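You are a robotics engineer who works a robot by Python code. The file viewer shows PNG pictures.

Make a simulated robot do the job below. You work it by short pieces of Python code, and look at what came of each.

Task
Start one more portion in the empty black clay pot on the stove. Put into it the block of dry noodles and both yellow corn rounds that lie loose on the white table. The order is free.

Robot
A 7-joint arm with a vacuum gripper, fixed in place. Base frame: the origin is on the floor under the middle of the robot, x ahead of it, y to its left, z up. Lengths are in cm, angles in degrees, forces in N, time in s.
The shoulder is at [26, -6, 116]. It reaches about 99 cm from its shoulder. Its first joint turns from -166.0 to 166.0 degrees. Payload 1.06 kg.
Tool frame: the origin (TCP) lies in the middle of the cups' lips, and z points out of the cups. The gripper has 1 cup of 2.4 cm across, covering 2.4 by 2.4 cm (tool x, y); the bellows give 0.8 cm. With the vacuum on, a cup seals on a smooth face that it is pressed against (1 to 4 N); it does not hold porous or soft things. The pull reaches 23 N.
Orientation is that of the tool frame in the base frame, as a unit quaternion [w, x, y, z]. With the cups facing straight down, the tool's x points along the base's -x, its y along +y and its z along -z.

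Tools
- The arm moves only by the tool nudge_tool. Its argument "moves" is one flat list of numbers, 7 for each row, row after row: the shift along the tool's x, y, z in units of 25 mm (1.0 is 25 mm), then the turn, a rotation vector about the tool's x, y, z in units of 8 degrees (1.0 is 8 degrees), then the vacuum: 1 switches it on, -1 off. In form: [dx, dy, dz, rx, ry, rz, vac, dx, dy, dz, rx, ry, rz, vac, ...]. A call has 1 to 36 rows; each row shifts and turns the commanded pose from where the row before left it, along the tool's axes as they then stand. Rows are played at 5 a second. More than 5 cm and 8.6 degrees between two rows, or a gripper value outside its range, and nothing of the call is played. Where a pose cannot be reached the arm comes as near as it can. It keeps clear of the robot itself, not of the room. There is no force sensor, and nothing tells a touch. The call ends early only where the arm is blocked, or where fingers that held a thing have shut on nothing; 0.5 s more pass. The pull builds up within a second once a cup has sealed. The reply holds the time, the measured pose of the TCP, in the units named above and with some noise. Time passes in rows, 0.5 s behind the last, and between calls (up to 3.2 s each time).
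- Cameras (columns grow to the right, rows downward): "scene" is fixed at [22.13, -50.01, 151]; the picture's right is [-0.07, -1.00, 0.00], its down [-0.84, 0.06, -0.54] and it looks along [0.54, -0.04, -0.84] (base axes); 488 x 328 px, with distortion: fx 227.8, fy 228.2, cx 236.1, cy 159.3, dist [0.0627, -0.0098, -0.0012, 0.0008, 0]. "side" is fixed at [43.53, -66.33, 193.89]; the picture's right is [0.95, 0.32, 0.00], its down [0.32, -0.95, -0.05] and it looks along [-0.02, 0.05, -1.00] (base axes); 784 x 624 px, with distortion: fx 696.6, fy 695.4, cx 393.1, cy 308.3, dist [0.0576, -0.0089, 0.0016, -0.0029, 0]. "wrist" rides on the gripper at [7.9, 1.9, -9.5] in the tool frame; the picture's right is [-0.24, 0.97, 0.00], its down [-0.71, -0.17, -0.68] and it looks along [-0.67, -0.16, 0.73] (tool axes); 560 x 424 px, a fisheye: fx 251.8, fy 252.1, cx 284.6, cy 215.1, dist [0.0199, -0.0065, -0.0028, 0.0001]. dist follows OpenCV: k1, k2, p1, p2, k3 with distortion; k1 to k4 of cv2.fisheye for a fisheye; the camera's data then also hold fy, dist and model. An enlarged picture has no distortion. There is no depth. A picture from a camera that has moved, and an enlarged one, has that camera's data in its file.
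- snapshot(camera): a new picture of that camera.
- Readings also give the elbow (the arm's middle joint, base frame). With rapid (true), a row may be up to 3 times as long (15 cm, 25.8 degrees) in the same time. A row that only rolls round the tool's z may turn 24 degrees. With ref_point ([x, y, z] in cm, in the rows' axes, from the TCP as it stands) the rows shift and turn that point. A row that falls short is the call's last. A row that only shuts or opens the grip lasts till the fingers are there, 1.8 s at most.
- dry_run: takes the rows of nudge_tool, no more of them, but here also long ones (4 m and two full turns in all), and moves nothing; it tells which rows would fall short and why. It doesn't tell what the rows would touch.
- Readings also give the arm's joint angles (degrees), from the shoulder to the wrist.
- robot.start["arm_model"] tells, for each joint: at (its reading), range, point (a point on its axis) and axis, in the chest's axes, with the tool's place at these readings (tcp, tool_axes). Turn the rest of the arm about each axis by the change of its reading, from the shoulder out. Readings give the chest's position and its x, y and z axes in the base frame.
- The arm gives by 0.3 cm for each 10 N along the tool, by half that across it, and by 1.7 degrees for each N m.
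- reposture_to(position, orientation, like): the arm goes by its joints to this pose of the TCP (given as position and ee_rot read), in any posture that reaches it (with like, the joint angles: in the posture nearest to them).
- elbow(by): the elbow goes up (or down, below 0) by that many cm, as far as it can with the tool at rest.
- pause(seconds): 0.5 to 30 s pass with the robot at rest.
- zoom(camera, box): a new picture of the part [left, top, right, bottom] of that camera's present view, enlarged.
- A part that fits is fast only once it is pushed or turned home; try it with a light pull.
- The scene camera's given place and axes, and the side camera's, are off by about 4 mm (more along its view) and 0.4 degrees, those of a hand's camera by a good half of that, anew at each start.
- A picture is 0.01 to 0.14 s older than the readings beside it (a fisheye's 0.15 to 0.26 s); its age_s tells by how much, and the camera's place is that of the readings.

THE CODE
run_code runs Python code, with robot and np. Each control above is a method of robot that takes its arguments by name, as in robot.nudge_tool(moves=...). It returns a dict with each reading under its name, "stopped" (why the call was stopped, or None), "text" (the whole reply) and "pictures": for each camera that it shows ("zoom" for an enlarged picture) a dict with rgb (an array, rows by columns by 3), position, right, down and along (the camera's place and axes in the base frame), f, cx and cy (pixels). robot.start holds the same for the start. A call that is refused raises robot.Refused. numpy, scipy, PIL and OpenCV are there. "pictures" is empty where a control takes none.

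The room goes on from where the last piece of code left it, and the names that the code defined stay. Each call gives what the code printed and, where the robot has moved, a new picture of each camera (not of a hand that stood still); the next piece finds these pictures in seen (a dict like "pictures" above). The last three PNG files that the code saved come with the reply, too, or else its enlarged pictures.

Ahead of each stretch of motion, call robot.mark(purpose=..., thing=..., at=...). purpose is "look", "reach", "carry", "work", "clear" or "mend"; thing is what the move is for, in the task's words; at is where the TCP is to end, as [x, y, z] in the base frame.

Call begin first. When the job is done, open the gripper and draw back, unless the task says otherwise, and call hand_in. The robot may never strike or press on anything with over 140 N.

Request:
begin()

```text
The code runs in /workdir/runs/start0.
time_s: 0.0
position: [41.38, -39.43, 125.08]
ee_rot: [-0.001, 0.0, 1.0, 0.0]
joint angles: [53.4, -3.6, -1.2, 119.7, -0.1, 63.9, -54.5]
elbow: [26.7, -7.03, 157.23]
chest position: [26.02, 0.01, 115.98]
chest axes: [[1.0, -0.0004, -0.0008], [0.0004, 1.0, 0.0006], [0.0008, -0.0006, 1.0]]
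at 0 s; pictures: scene, wrist, side
```

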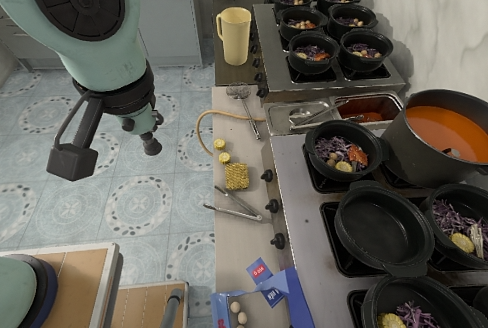

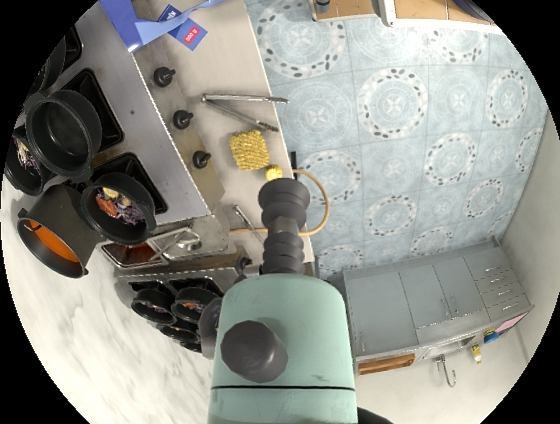

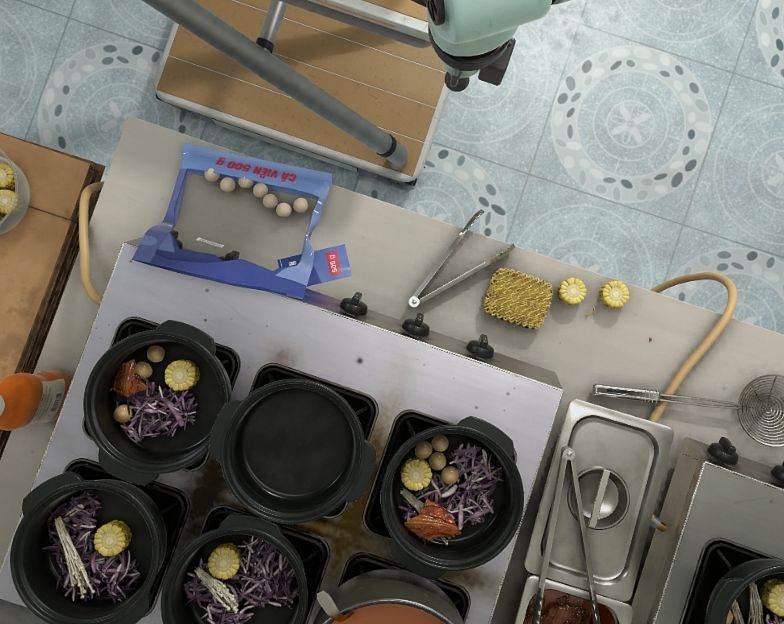

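```python
from PIL import Image
print(robot.start['text'])
print(robot.start['arm_model'])
for k,v in robot.start['pictures'].items():
    print(k,{a:b for a,b in v.items() if a!='rgb'})
z1=robot.zoom(camera='side',box=[470,230,650,360])['pictures']['zoom']
z2=robot.zoom(camera='scene',box=[195,125,285,205])['pictures']['zoom']
z3=robot.zoom(camera='wrist',box=[210,110,310,200])['pictures']['zoom']
for z in (z1,z2,z3): print(z['rgb'].shape,{a:b for a,b in z.items() if a!='rgb'})
```

```text
time_s: 0.0
position: [41.38, -39.43, 125.08]
ee_rot: [-0.001, 0.0, 1.0, 0.0]
joint angles: [53.4, -3.6, -1.2, 119.7, -0.1, 63.9, -54.5]
elbow: [26.7, -7.03, 157.23]
chest position: [26.02, 0.01, 115.98]
chest axes: [[1.0, -0.0004, -0.0008], [0.0004, 1.0, 0.0006], [0.0008, -0.0006, 1.0]]
{'at': [53.39, -3.61, -1.2, 119.71, -0.09, 63.9, -54.53], 'range': [[-164.0, 164.0], [-84.0, 118.0], [-147.0, 147.0], [2.0, 147.0], [-164.0, 164.0], [-115.0, 115.0], [-172.0, 172.0]], 'point': [[-0.08, -5.94, -14.94], [-0.09, -5.93, 0.06], [-0.57, -5.29, 12.43], [0.6, -7.03, 41.57], [7.72, -17.03, 39.97], [15.16, -39.23, 29.02], [15.17, -39.23, 22.02]], 'axis': [[0.0008, -0.0006, -1.0], [0.8027, 0.5963, 0.0003], [-0.0384, 0.0512, 0.9979], [0.815, 0.5794, 0.0016], [0.5212, -0.7319, -0.439], [0.8147, 0.5799, 0.0003], [0.0008, -0.0006, -1.0]], 'slides': [False, False, False, False, False, False, False], 'tcp': [15.18, -39.24, 9.22], 'tool_axes': [[-1.0, 0.0004, -0.0008], [0.0004, 1.0, -0.0006], [0.0008, -0.0006, -1.0]]}
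scene {'position': array([ 22.13, -50.01, 151.  ]), 'right': array([-0.068 , -0.9977,  0.    ]), 'down': array([-0.8368,  0.0571, -0.5445]), 'along': array([ 0.5433, -0.037 , -0.8387]), 'f': 227.8, 'cx': 236.1, 'cy': 159.3, 'fy': 228.2, 'dist': array([ 0.0627, -0.0098, -0.0012,  0.0008,  0.    ]), 'model': 'radial', 'age_s': 0.111}
wrist {'position': array([ 33.58, -37.62, 134.73]), 'right': array([0.2372, 0.9715, 0.0022]), 'down': array([ 0.7075, -0.1743,  0.685 ]), 'along': array([ 0.6657, -0.161 , -0.7286]), 'f': 251.8, 'cx': 284.6, 'cy': 215.1, 'fy': 252.1, 'dist': array([ 0.0199, -0.0065, -0.0028,  0.0001]), 'model': 'fisheye', 'age_s': 0.197}
side {'position': array([ 43.53, -66.33, 193.89]), 'right': array([0.9472, 0.3206, 0.    ]), 'down': array([ 0.3202, -0.9461, -0.0487]), 'along': array([-0.0156,  0.0461, -0.9988]), 'f': 696.6, 'cx': 393.1, 'cy': 308.3, 'fy': 695.4, 'dist': array([ 0.0576, -0.0089,  0.0016, -0.0029,  0.    ]), 'model': 'radial', 'age_s': 0.114}
(630, 784, 3) {'position': array([ 43.53, -66.33, 193.89]), 'right': array([0.9472, 0.3206, 0.    ]), 'down': array([ 0.3202, -0.9461, -0.0487]), 'along': array([-0.0156,  0.0461, -0.9988]), 'f': 3053.7, 'cx': -337.2, 'cy': 373.3, 'age_s': 0.114}
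(327, 488, 3) {'position': array([ 22.13, -50.01, 151.  ]), 'right': array([-0.068 , -0.9977,  0.    ]), 'down': array([-0.8368,  0.0571, -0.5445]), 'along': array([ 0.5433, -0.037 , -0.8387]), 'f': 935.6, 'cx': 228.1, 'cy': 140.3, 'age_s': 0.111}
(560, 560, 3) {'position': array([ 33.58, -37.62, 134.73]), 'right': array([0.2372, 0.9715, 0.0022]), 'down': array([ 0.7075, -0.1743,  0.685 ]), 'along': array([ 0.6657, -0.161 , -0.7286]), 'f': 1301.0, 'cx': 420.3, 'cy': 615.0, 'age_s': 0.197}
at 0 s; pictures: 002_zoom.png, 003_zoom.png, 004_zoom.png
```

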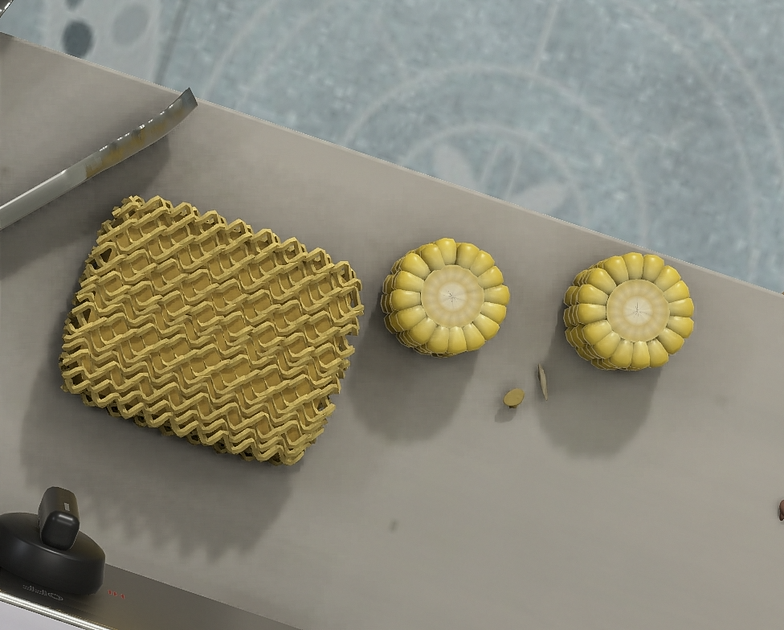

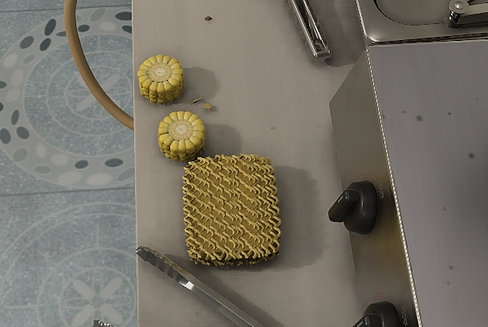

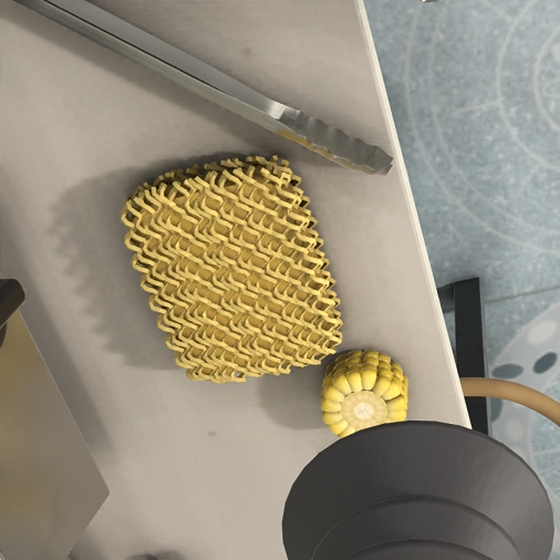

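```python
import cv2
def ray(p,u,v):
    if 'dist' in p and p.get('dist') is not None:
        K=np.array([[p['f'],0,p['cx']],[0,p.get('fy',p['f']),p['cy']],[0,0,1.]])
        pt=np.array([[[u,v]]],float)
        if p['model']=='fisheye': x,y=cv2.fisheye.undistortPoints(pt,K,np.array(p['dist'],float))[0,0]
        else: x,y=cv2.undistortPoints(pt,K,np.array(p['dist'],float))[0,0]
    else:
        x=(u-p['cx'])/p['f'];y=(v-p['cy'])/p.get('fy',p['f'])
    d=x*p['right']+y*p['down']+p['along']
    return np.array(p['position'],float),d/np.linalg.norm(d)
def proj(p,X):
    X=np.atleast_2d(np.array(X,float))-p['position']
    c=np.stack([X@p['right'],X@p['down'],X@p['along']],1)
    K=np.array([[p['f'],0,p['cx']],[0,p.get('fy',p['f']),p['cy']],[0,0,1.]])
    if 'dist' in p:
        if p['model']=='fisheye': return cv2.fisheye.projectPoints(c[None],np.zeros(3),np.zeros(3),K,np.array(p['dist'],float))[0].reshape(-1,2)
        return cv2.projectPoints(c,np.zeros(3),np.zeros(3),K,np.array(p['dist'],float))[0].reshape(-1,2)
    return (c/c[:,2:])[:,:2]*p['f']+[p['cx'],p['cy']]
def tri(*rs):
    A=np.zeros((3,3));b=np.zeros(3)
    for o,d in rs:
        M=np.eye(3)-np.outer(d,d);A+=M;b+=M@o
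    X=np.linalg.solve(A,b)
    return X.round(2),[round(float(np.linalg.norm(np.cross(X-o,d))),2) for o,d in rs]
def onz(r,z):
    o,d=r;return (o+d*(z-o[2])/d[2]).round(2)
print('c1',tri(ray(z1,452,296),ray(z2,181,129),ray(z3,363,411)))
print('c1',tri(ray(z1,452,296),ray(z2,181,129)))
print('c1',tri(ray(z1,452,296),ray(z3,363,411)))
print('c2',tri(ray(z1,637,311),ray(z2,159.5,72.5)))
p1=robot.zoom(camera='side',box=[195,350,395,550])['pictures']['zoom']
p2=robot.zoom(camera='scene',box=[315,170,450,290])['pictures']['zoom']
p3=robot.zoom(camera='wrist',box=[10,70,130,190])['pictures']['zoom']
```

```text
c1 (array([ 68.55, -48.98,  81.28]), [0.1, 0.2, 0.15])
c1 (array([ 68.41, -49.06,  81.78]), [0.09, 0.09])
c1 (array([ 68.58, -48.99,  80.93]), [0.03, 0.03])
c2 (array([ 75.15, -47.32,  81.36]), [0.1, 0.1])
at 0 s; pictures: 005_zoom.png, 006_zoom.png, 007_zoom.png
```

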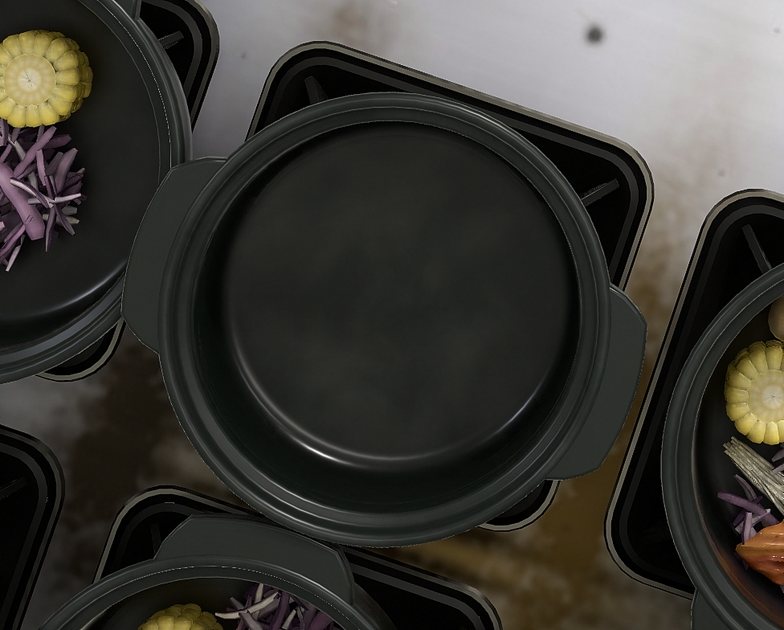

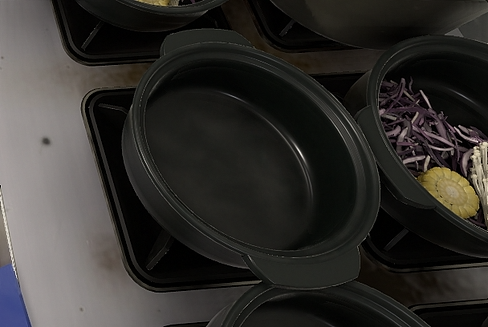

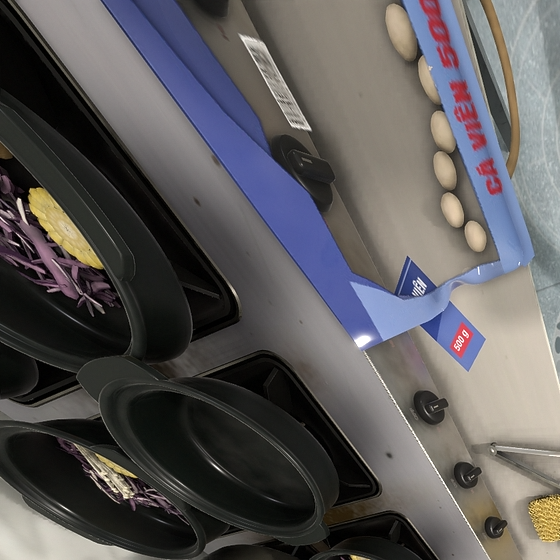

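```python
def save(img,name,scale=1,gamma=1):
    a=(255*(img/255.)**gamma).astype(np.uint8)
    im=Image.fromarray(a); im=im.resize((int(im.width*scale),int(im.height*scale)),Image.LANCZOS); im.save(name); return im
print('stove spot',tri(ray(p1,595,35),ray(p2,46,141.5),ray(p3,387,456)))
from PIL import ImageDraw
im=save(p2['rgb'],'a.png',2.5,0.55);d=ImageDraw.Draw(im)
im3=save(p3['rgb'],'b.png',2,0.55);d3=ImageDraw.Draw(im3)
t=np.linspace(0,2*np.pi,90)
for z,col in ((97,'red'),(99,'lime'),(101,'cyan')):
    P=np.array([onz(ray(p1,384.5+227*np.cos(a),318.5+227*np.sin(a)),z) for a in t])
    print(z,(P.max(0)+P.min(0))/2,(P.max(0)-P.min(0))/2)
    for q in proj(p2,P)*2.5: d.ellipse([q[0]-1,q[1]-1,q[0]+1,q[1]+1],fill=col)
    for q in proj(p3,P)*2: d3.ellipse([q[0]-1,q[1]-1,q[0]+1,q[1]+1],fill=col)
im.save('a.png');im3.save('b.png')
save(p1['rgb'],'c.png',1.5,0.55)
```

```text
stove spot (array([ 39.83, -70.21,  91.08]), [0.27, 0.5, 0.38])
97 [ 35.275 -84.78   97.   ] [9.885 9.78  0.   ]
99 [ 35.445 -84.395  99.   ] [9.685 9.575 0.   ]
101 [ 35.615 -84.015 101.   ] [9.475 9.375 0.   ]
at 0 s; pictures: a.png, b.png, c.png
```

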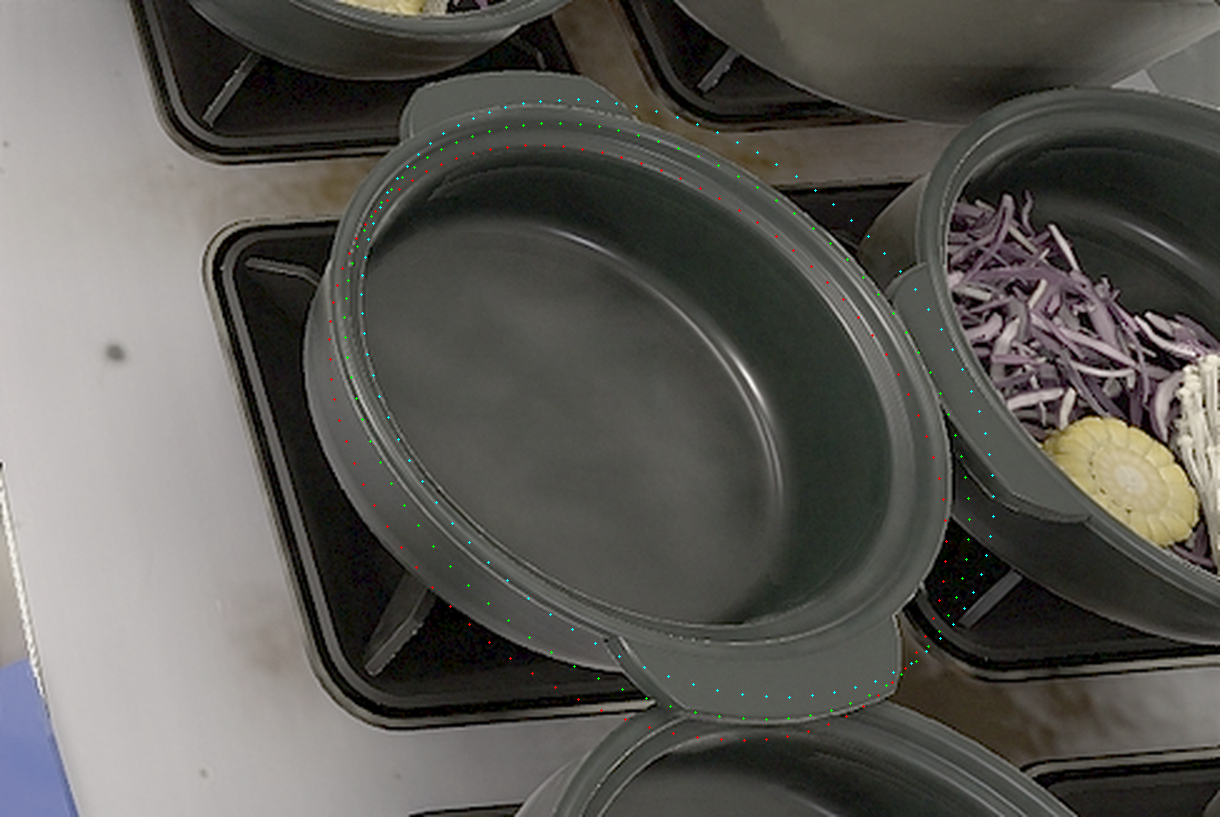

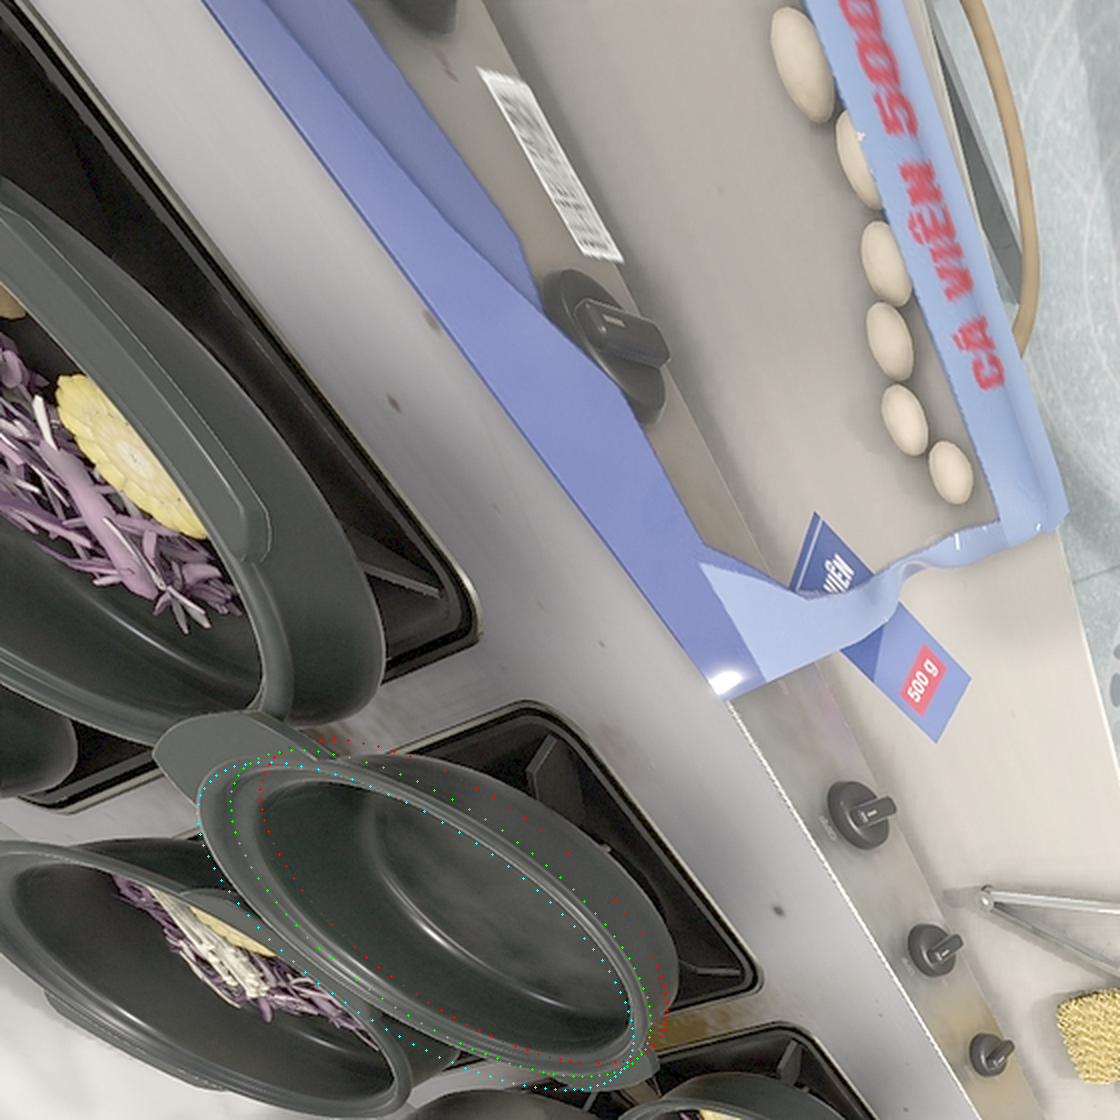

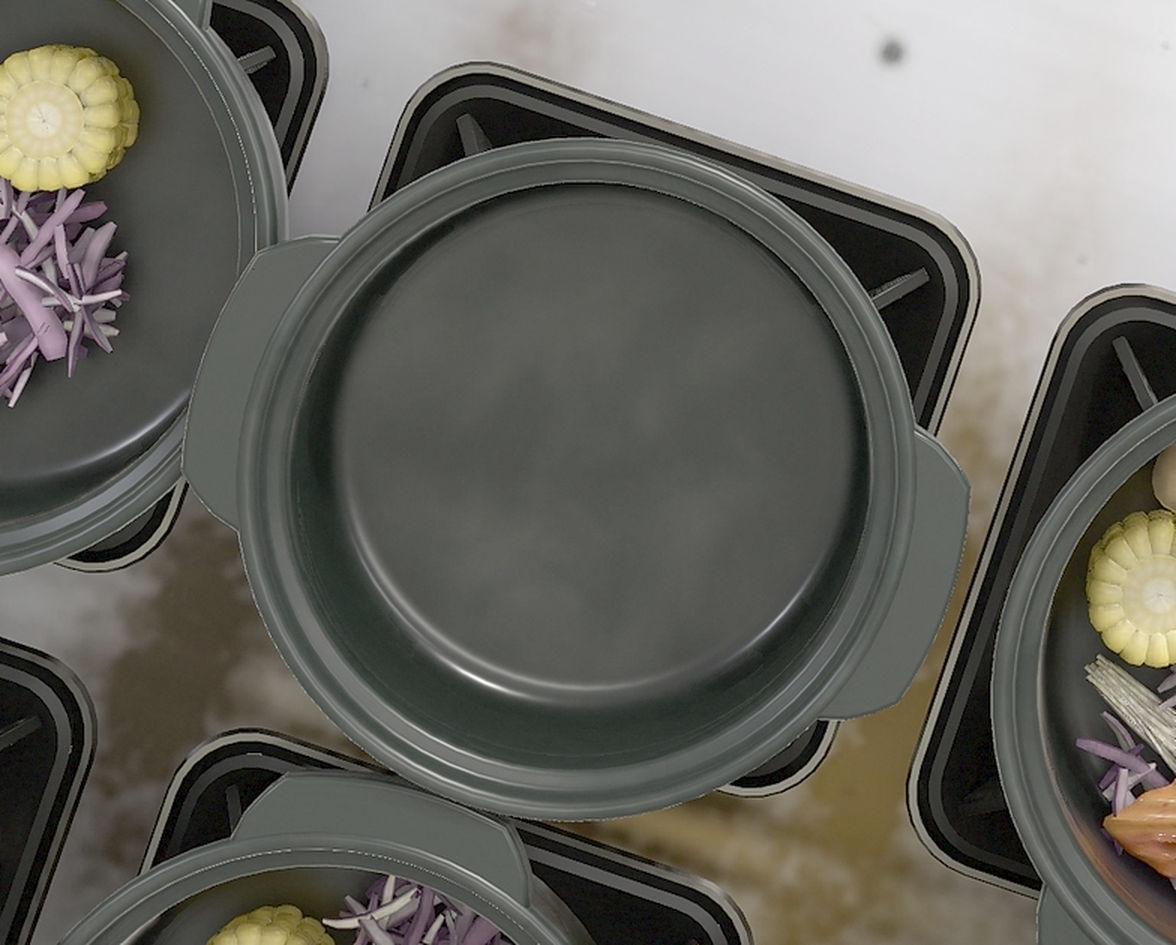

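```python
S=robot.start['pictures']
for z in (p1,p2,p3): print(z['rgb'].shape,{a:b for a,b in z.items() if a in('f','cx','cy','fy')})
def overlay(p,pts,name,box=None,scale=2,gamma=0.7):
    img=p['rgb']
    if box is None: box=[0,0,img.shape[1],img.shape[0]]
    im=save(img[box[1]:box[3],box[0]:box[2]],name,scale,gamma);d=ImageDraw.Draw(im)
    for P,col in pts:
        for q in (proj(p,P)-box[:2]+0.5)*scale: d.ellipse([q[0]-1.2,q[1]-1.2,q[0]+1.2,q[1]+1.2],fill=col)
    im.save(name)
def circ(c,r,n=60):
    t=np.linspace(0,2*np.pi,n);return np.array(c)+np.stack([r*np.cos(t),r*np.sin(t),0*t],1)
overlay(S['scene'],[(circ([35.6,-84.1,100.5],9.45),'cyan')],'a.png',[290,150,488,328],5)
overlay(S['side'],[(circ([35.6,-84.1,100.5],9.45),'cyan')],'b.png',[180,340,420,560],4)
overlay(S['wrist'],[(circ([35.6,-84.1,100.5],9.45),'cyan')],'c.png',[0,50,200,250],5)
```

```text
(630, 784, 3) {'f': 2207.7, 'cx': 700.1, 'cy': -131.4}
(327, 488, 3) {'f': 636.7, 'cx': -149.4, 'cy': -29.2}
(560, 560, 3) {'f': 275.8, 'cx': 591.2, 'cy': 591.2}
at 0 s; pictures: a.png, b.png, c.png
```

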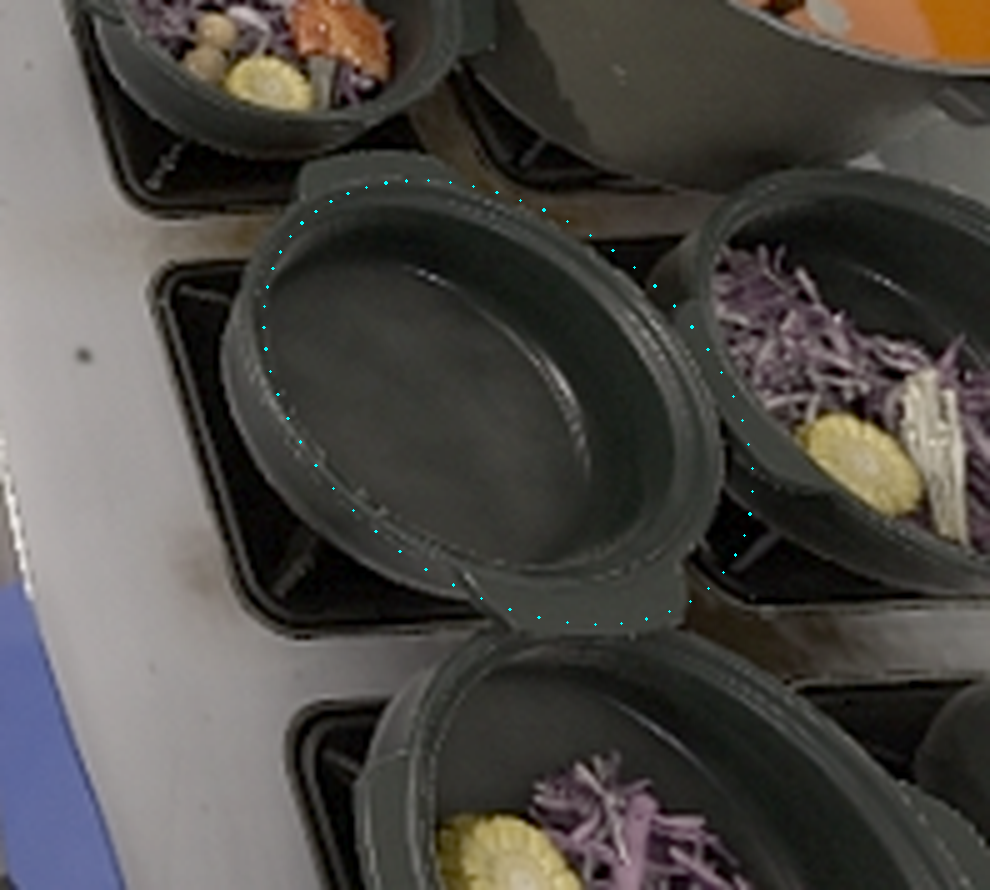

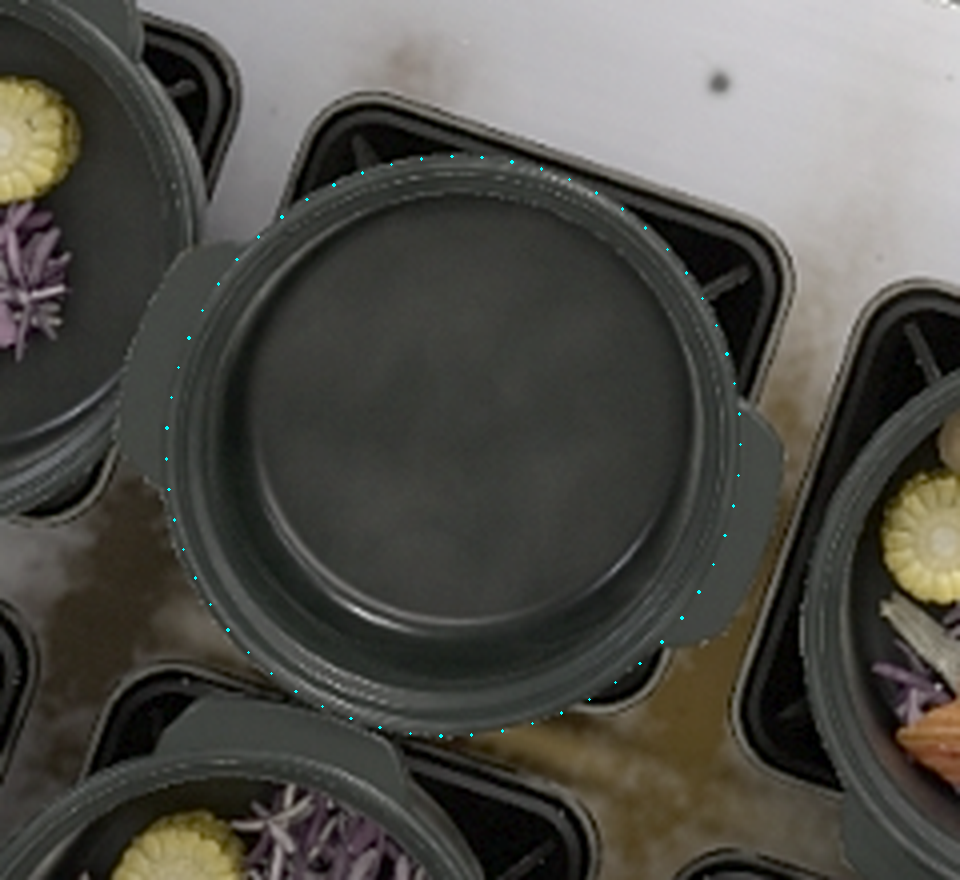

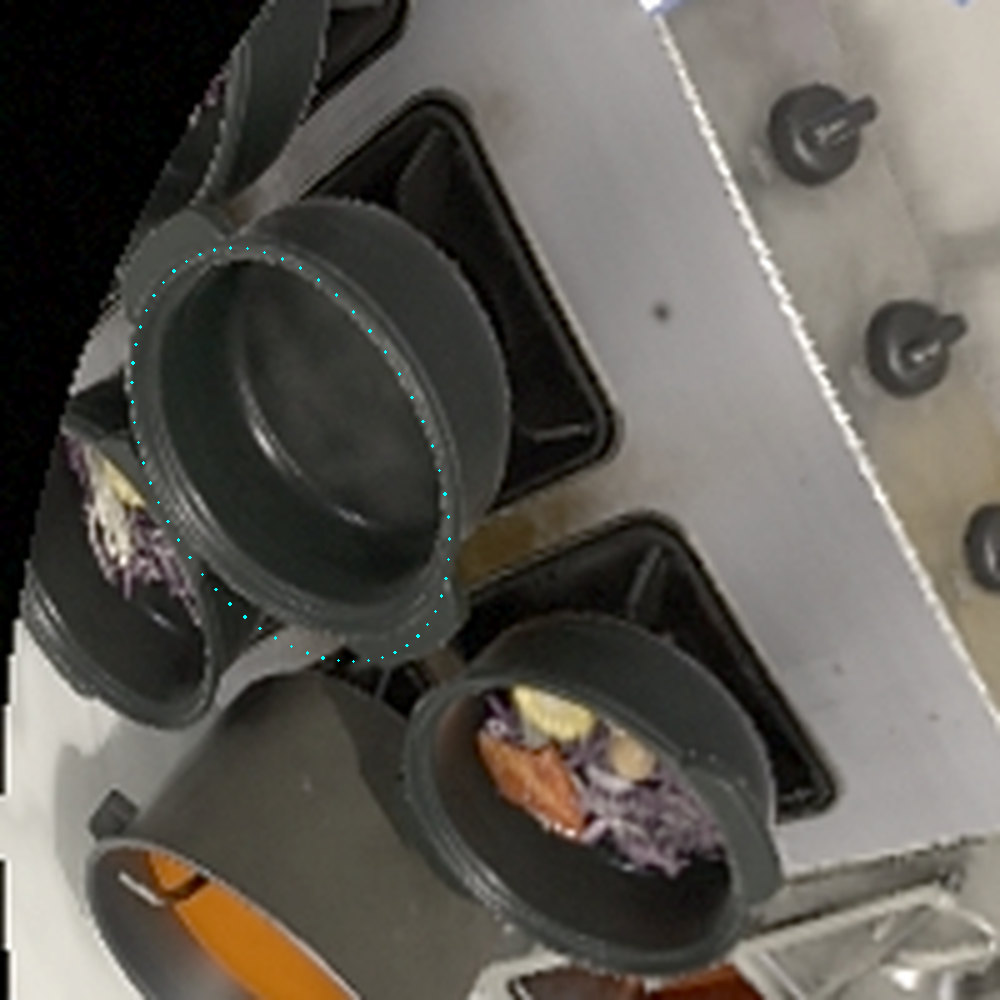

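```python
def T(a,b,c=None):
    rs=[ray(p1,a[0]/1.5,a[1]/1.5),ray(p2,b[0]/2.5,b[1]/2.5)]
    out=[tri(*rs)]
    if c: out+= [tri(rs[0],ray(p3,c[0]/2,c[1]/2))]
    return out
print('A',T((258,252),(680,708),(255,711)))
print('B',T((183,478),(897,692),(155,742)))
print('C',T((970,487),(420,90)))
print('D',T((900,705),(590,75)))
print('spot',T((892,52),(115,353),(779,911)))
print('corn left pot',tri(ray(p1,43/1.5,120/1.5),ray(p3,137/2,463/2)))
q1=robot.zoom(camera='side',box=[400,10,530,110])['pictures']['zoom']
q2=robot.zoom(camera='scene',box=[115,110,195,170])['pictures']['zoom']
print(proj(q1,robot.start['position']),proj(q2,robot.start['position']))
overlay(q1,[(circ(robot.start['position'],1.2),'cyan')],'a.png',None,1.3)
overlay(q2,[(circ(robot.start['position'],1.2),'cyan')],'b.png',None,2)
overlay(S['wrist'],[(circ(robot.start['position'],1.2),'cyan')],'c.png',[220,140,350,290],6)
```

```text
A [(array([ 25.64, -80.71, 100.89]), [0.57, 0.57]), (array([ 24.78, -81.19,  99.81]), [0.15, 0.15])]
B [(array([ 25.66, -87.41, 100.44]), [0.56, 0.56]), (array([ 24.59, -87.9 ,  99.54]), [0.38, 0.38])]
C [(array([ 46.36, -80.79,  99.36]), [0.35, 0.35])]
D [(array([ 46.49, -87.17,  99.41]), [0.38, 0.38])]
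spot [(array([ 40.01, -70.19,  91.28]), [0.36, 0.36]), (array([ 39.67, -70.53,  90.01]), [0.05, 0.05])]
corn left pot (array([ 16.72, -80.21,  95.7 ]), [0.09, 0.09])
[[354.39699733 438.13358597]] [[217.17792485 214.16480283]]
at 0 s; pictures: a.png, b.png, c.png
```

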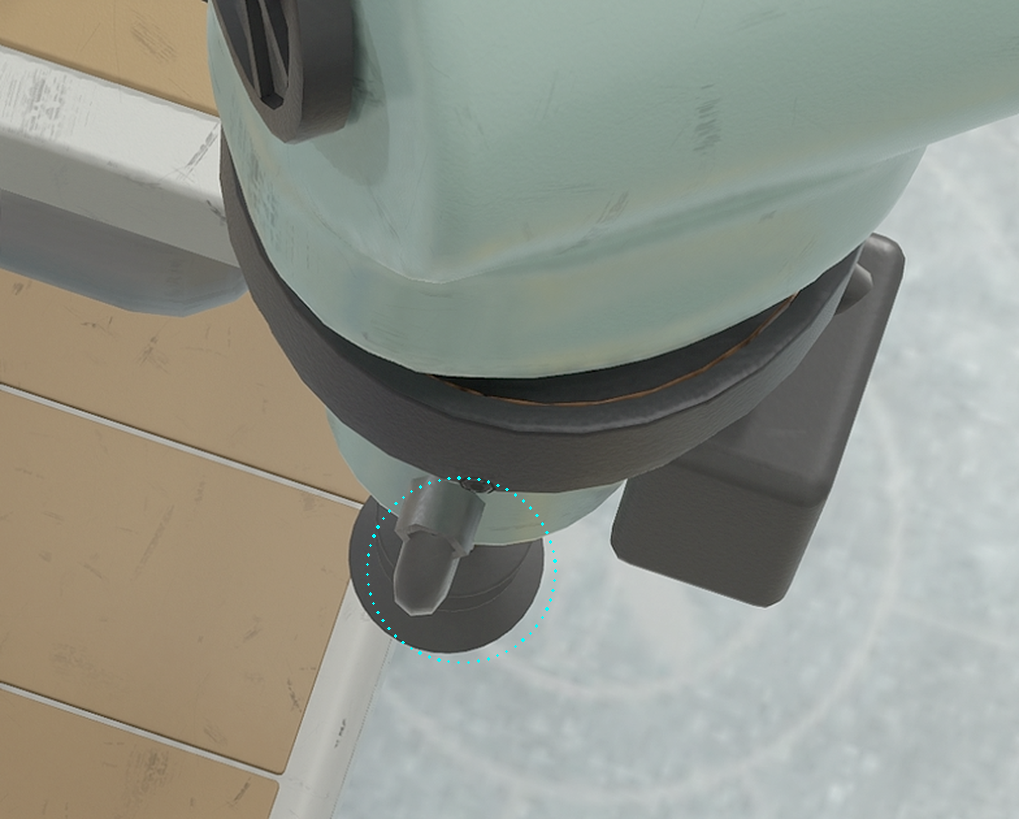

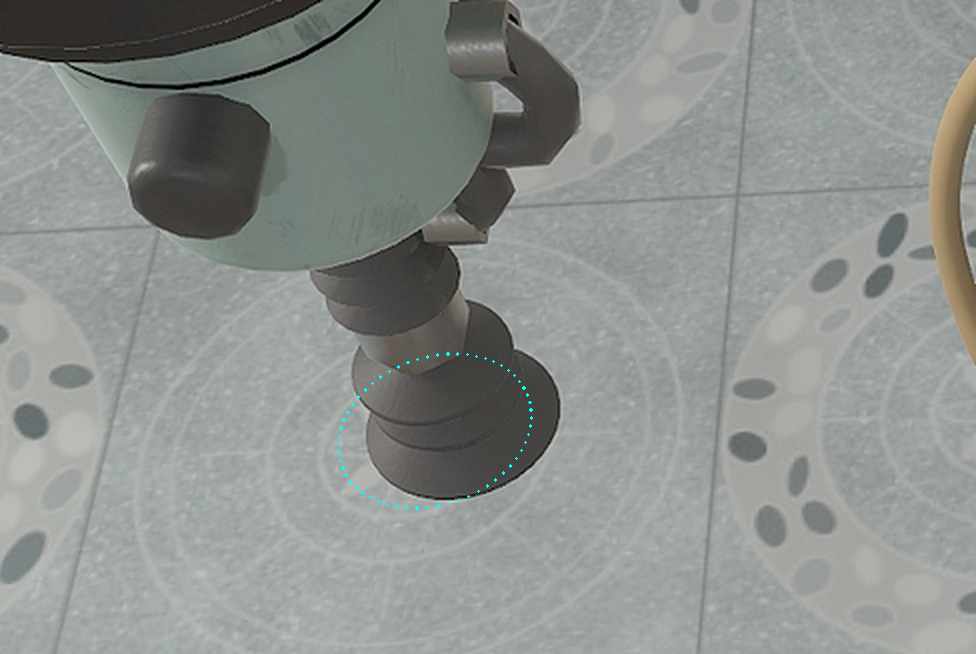

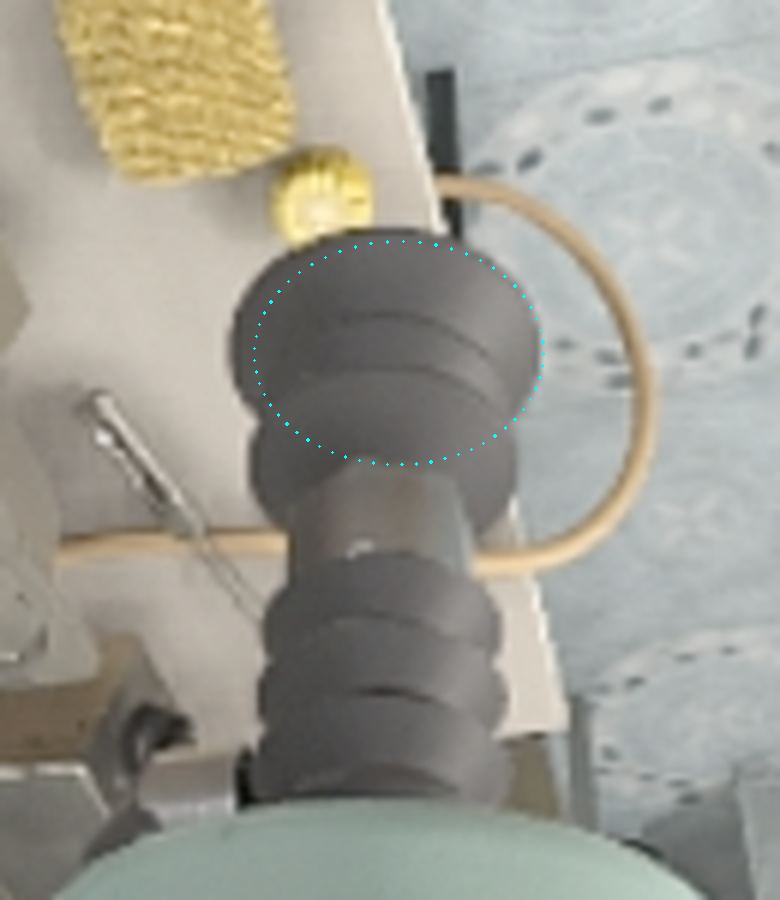

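```python
SZ={'scene':(488,328),'side':(784,624),'wrist':(560,424)}
def zoom_at(cam,X,half_cm,base=None):
    p=(base or S)[cam]
    uv=proj(p,circ(X,half_cm,16));W,H=SZ[cam]
    l,t=uv.min(0);r,b=uv.max(0)
    box=[int(max(0,l)),int(max(0,t)),int(min(W,r+1)),int(min(H,b+1))]
    return robot.zoom(camera=cam,box=box)['pictures']['zoom']
def ortho(p,X,half,n=240):
    g=np.linspace(-half,half,n);xx,yy=np.meshgrid(g,-g)
    P=np.stack([xx.ravel()+X[0],yy.ravel()+X[1],np.full(n*n,X[2])],1)
    uv=proj(p,P).astype(np.float32).reshape(n,n,2)
    return cv2.remap(p['rgb'],uv[...,0],uv[...,1],cv2.INTER_CUBIC)
feats={'spot':([39.8,-70.4,90.5],3),'label':(onz(ray(S['side'],332,263),78.5),4),'rivet':(onz(ray(S['side'],414,301),80.3),3),
 'c1':([68.5,-49,81.3],3),'c2':([75.2,-47.3,81.3],3),'nood':(onz(ray(z1,212,329),81.3),6),'speck':(onz(ray(S['side'],650,340),78.5),3),
 'f1':(onz(ray(S['side'],630,123),0),28),'potcorn':(onz(ray(S['side'],416,473),95.7),3),'potcorn2':(onz(ray(S['side'],224,562),95.7),3),'potcorn3':([16.72,-80.21,95.7],3)}
Z={};rows=[]
for k,(X,h) in feats.items():
    r=[]
    for c in ('side','scene','wrist'):
        try:
            Z[k,c]=zoom_at(c,X,h*1.5); r.append(ortho(Z[k,c],X,h))
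        except Exception as e: print(k,c,e); r.append(np.zeros((240,240,3),np.uint8))
    rows.append(np.vstack(r))
Image.fromarray(np.hstack(rows[:6])).save('a.png');Image.fromarray(np.hstack(rows[6:])).save('b.png')
print(feats)
```

```text
{'spot': ([39.8, -70.4, 90.5], 3), 'label': (array([ 29.69, -57.1 ,  78.5 ]), 4), 'rivet': (array([ 44.61, -58.86,  80.3 ]), 3), 'c1': ([68.5, -49, 81.3], 3), 'c2': ([75.2, -47.3, 81.3], 3), 'nood': (array([ 60.46, -53.08,  81.3 ]), 6), 'speck': (array([ 83.48, -52.37,  78.5 ]), 3), 'f1': (array([86.77, 13.32,  0.  ]), 28), 'potcorn': (array([ 52.38, -82.51,  95.7 ]), 3), 'potcorn2': (array([  31.27, -102.18,   95.7 ]), 3), 'potcorn3': ([16.72, -80.21, 95.7], 3)}
at 0 s; pictures: a.png, b.png
```

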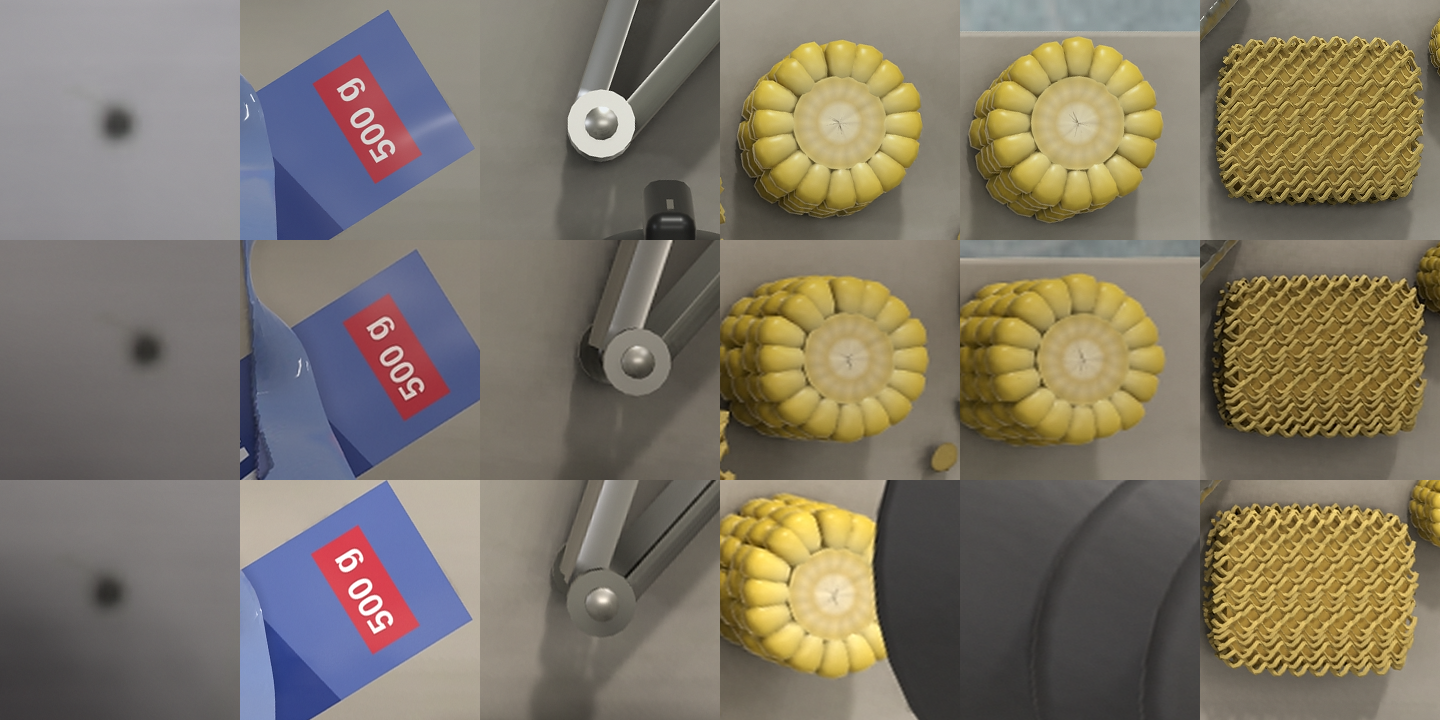

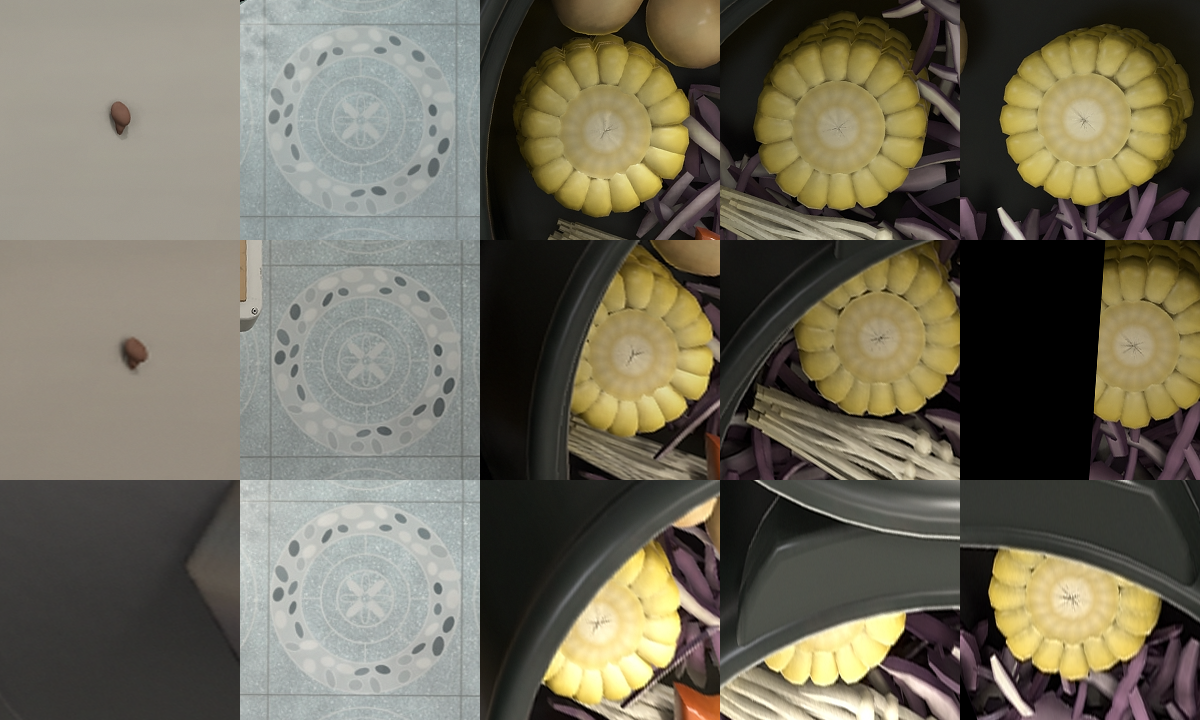

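```python
from scipy.optimize import least_squares
from scipy.spatial.transform import Rotation as Rot
pix={'spot':[(117,123),(146,109.5),(108,113)],'label':[(148,10),(177,9),(147,1)],'rivet':[(121,123),(157,121),(121,123)],
'c1':[(118.5,123),(129,119),(115,116)],'c2':[(117,122),(122,118),None],'speck':[(120,114),(135,110),None],
'f1':[(121,119),(127,120),(124.5,116)],'potcorn':[(125,130),(153,115),(119,142)],'potcorn2':[(118,128),(159,98),None],'potcorn3':[(123,120),(172,106),(111,118)]}
def unortho(X,h,uv,n=240): return np.array([X[0]-h+2*h*uv[0]/(n-1),X[1]+h-2*h*uv[1]/(n-1),X[2]])
def tm(a,b,m=50):
    g=lambda x: cv2.cvtColor(x,cv2.COLOR_RGB2GRAY)
    r=cv2.matchTemplate(g(b),g(a)[m:-m,m:-m],cv2.TM_CCOEFF_NORMED);_,mx,_,l=cv2.minMaxLoc(r);return (119.5+l[0]-m,119.5+l[1]-m),mx
for k in ('nood','f1'):
    X,h=feats[k];a=ortho(Z[k,'side'],X,h)
    r=[tm(a,ortho(Z[k,c],X,h),20) for c in('side','scene','wrist')];print(k,r);pix[k]=[x[0] for x in r]
def camdir(p,X):
    d=np.array(X)-p['position'];d/=np.linalg.norm(d);return d
# obs: (name, cam, origin, dir, Rcam, sigma_rad)
def Rc(p): return np.stack([p['right'],p['down'],p['along']],1)
obs=[]
for k,v in pix.items():
    X,h=feats[k]
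    for c,uv in zip(('side','scene','wrist'),v):
        if uv: obs.append((k,c,S[c]['position'],camdir(S[c],unortho(X,h,uv)),Rc(S[c]),0.0006 if c!='wrist' else 0.0012))
obs.append(('tcp0','side',*ray(q1,446/1.3-.5,557/1.3-.5),Rc(q1),0.001))
obs.append(('tcp0','scene',*ray(q2,463/2-.5,421/2-.5),Rc(q2),0.002))
obs.append(('tcp0','wrist',*ray(S['wrist'],220+386/6-.5,140+345/6-.5),Rc(S['wrist']),0.006))
known={'tcp0':(np.array(robot.start['position']),[.1,.1,.12]),'f1':(np.array([86.8,13.3,0]),[50,50,.3])}
def BA(obs,known,verbose=True):
    names=sorted({o[0] for o in obs});cams=['side','scene','wrist']
    X0=[]
    for n in names:
        rs=[(o[2],o[3]) for o in obs if o[0]==n]
        X0.append(known[n][0] if n in known else tri(*rs)[0])
    def res(x):
        r=[];P=x[18:].reshape(-1,3)
        for n,c,o,d,R,s in obs:
            e=x[6*cams.index(c):][:6];o2=o+R@e[:3];d2=Rot.from_rotvec(R@e[3:]).apply(d)
            v=P[names.index(n)]-o2;v/=np.linalg.norm(v);r+=list((v-d2)/s)
        for i,c in enumerate(cams):
            k=1 if c!='wrist' else .55
            r+=list(x[6*i:6*i+3]/(k*np.array([.3,.3,.6])))+list(x[6*i+3:6*i+6]/(k*np.radians(.3)))
        for n,(X,s) in known.items():
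            if n in names: r+=list((P[names.index(n)]-X)/s)
        return np.array(r)
    s=least_squares(res,np.r_[np.zeros(18),np.ravel(X0)],x_scale='jac')
    sd=np.sqrt(np.diag(np.linalg.inv(s.jac.T@s.jac)))
    E={c:s.x[6*i:6*i+6] for i,c in enumerate(cams)};P={n:s.x[18+3*i:21+3*i] for i,n in enumerate(names)}
    if verbose:
        print('cost',s.cost)
        for c in cams: print(c,E[c][:3].round(2),np.degrees(E[c][3:]).round(2))
        for i,n in enumerate(names): print(n,P[n].round(2),sd[18+3*i:21+3*i].round(2),[round(float(np.linalg.norm(s.fun[3*j:3*j+3])),1) for j,o in enumerate(obs) if o[0]==n])
    return E,P
E,P=BA(obs,known)
def fix(p,c):
    q=dict(p);R=Rc(p);e=E[c];q['position']=p['position']+R@e[:3];R2=Rot.from_rotvec(R@e[3:]).as_matrix()@R
    q['right'],q['down'],q['along']=R2.T;return q
f1,f2,f3=fix(p1,'side'),fix(p2,'scene'),fix(p3,'wrist')
for n,a,b in (('A',(258,252),(680,708)),('B',(183,478),(897,692)),('C',(970,487),(420,90)),('D',(900,705),(590,75))):
    print(n,tri(ray(f1,a[0]/1.5,a[1]/1.5),ray(f2,b[0]/2.5,b[1]/2.5)))
```

```text
nood [((119.5, 119.5), 1.0), ((128.5, 117.5), 0.547280490398407), ((117.5, 115.5), 0.5194785594940186)]
f1 [((119.5, 119.5), 1.0), ((125.5, 119.5), 0.8986104726791382), ((124.5, 117.5), 0.8985128402709961)]
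cost 6.0347614019390186
side [-0.18  0.15  0.09] [0.02 0.26 0.15]
scene [-0.09  0.14 -1.02] [-0.11  0.13  0.2 ]
wrist [0.07 0.07 0.52] [ 0.07  0.04 -0.2 ]
c1 [ 69.06 -49.02  80.36] [0.25 0.17 0.33] [0.1, 0.5, 0.6]
c2 [ 75.86 -47.26  80.17] [0.28 0.18 0.35] [0.1, 0.1]
f1 [8.774e+01 1.345e+01 5.000e-02] [0.37 0.38 0.3 ] [0.5, 0.3, 0.2]
label [ 30.97 -53.35  77.92] [0.17 0.17 0.42] [0.0, 0.1, 0.2]
nood [ 60.95 -53.05  80.49] [0.22 0.17 0.34] [0.2, 0.2, 0.2]
potcorn [ 52.74 -82.82  95.66] [0.2  0.28 0.29] [0.0, 0.0, 0.0]
potcorn2 [  31.43 -102.35   95.58] [0.21 0.42 0.35] [0.2, 0.2]
potcorn3 [ 17.08 -80.16  95.63] [0.21 0.29 0.33] [0.1, 0.2, 0.4]
rivet [ 45.   -58.95  80.18] [0.18 0.18 0.37] [0.0, 0.0, 0.0]
speck [ 84.09 -52.27  77.95] [0.33 0.2  0.37] [0.1, 0.1]
spot [ 40.   -70.52  89.94] [0.17 0.22 0.32] [0.1, 0.1, 0.2]
tcp0 [ 41.36 -39.43 125.08] [0.09 0.08 0.11] [0.1, 0.3, 0.5]
A (array([ 25.3 , -81.07, 100.27]), [0.03, 0.03])
B (array([ 25.3 , -87.74, 100.06]), [0.01, 0.01])
C (array([ 46.32, -81.19,  98.84]), [0.04, 0.04])
D (array([ 46.38, -87.57,  99.06]), [0.05, 0.05])
at 0 s; pictures: none, as the robot has not moved
```

```python
def circ3(c,r,tx,ty,n=90):
    R=Rot.from_rotvec(np.radians([tx,ty,0])).as_matrix();return np.array(c)+circ([0,0,0],r,n)@R.T
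# side ray centre
for z in (99.6,100.0): print(onz(ray(f1,384.5,318.5),z))
C=circ3([35.8,-84.4,99.9],9.42,0,3.3)
overlay(f1,[(C,'cyan')],'a.png',None,1.5,.55)
overlay(f2,[(C,'cyan')],'b.png',None,2.5,.55)
w=zoom_at('wrist',[27,-83,98],8)
overlay(fix(w,'wrist'),[(C,'cyan')],'c.png',None,2,.5)
```

```text
[ 35.73 -84.31  99.6 ]
[ 35.77 -84.24 100.  ]
at 0 s; pictures: a.png, b.png, c.png
```

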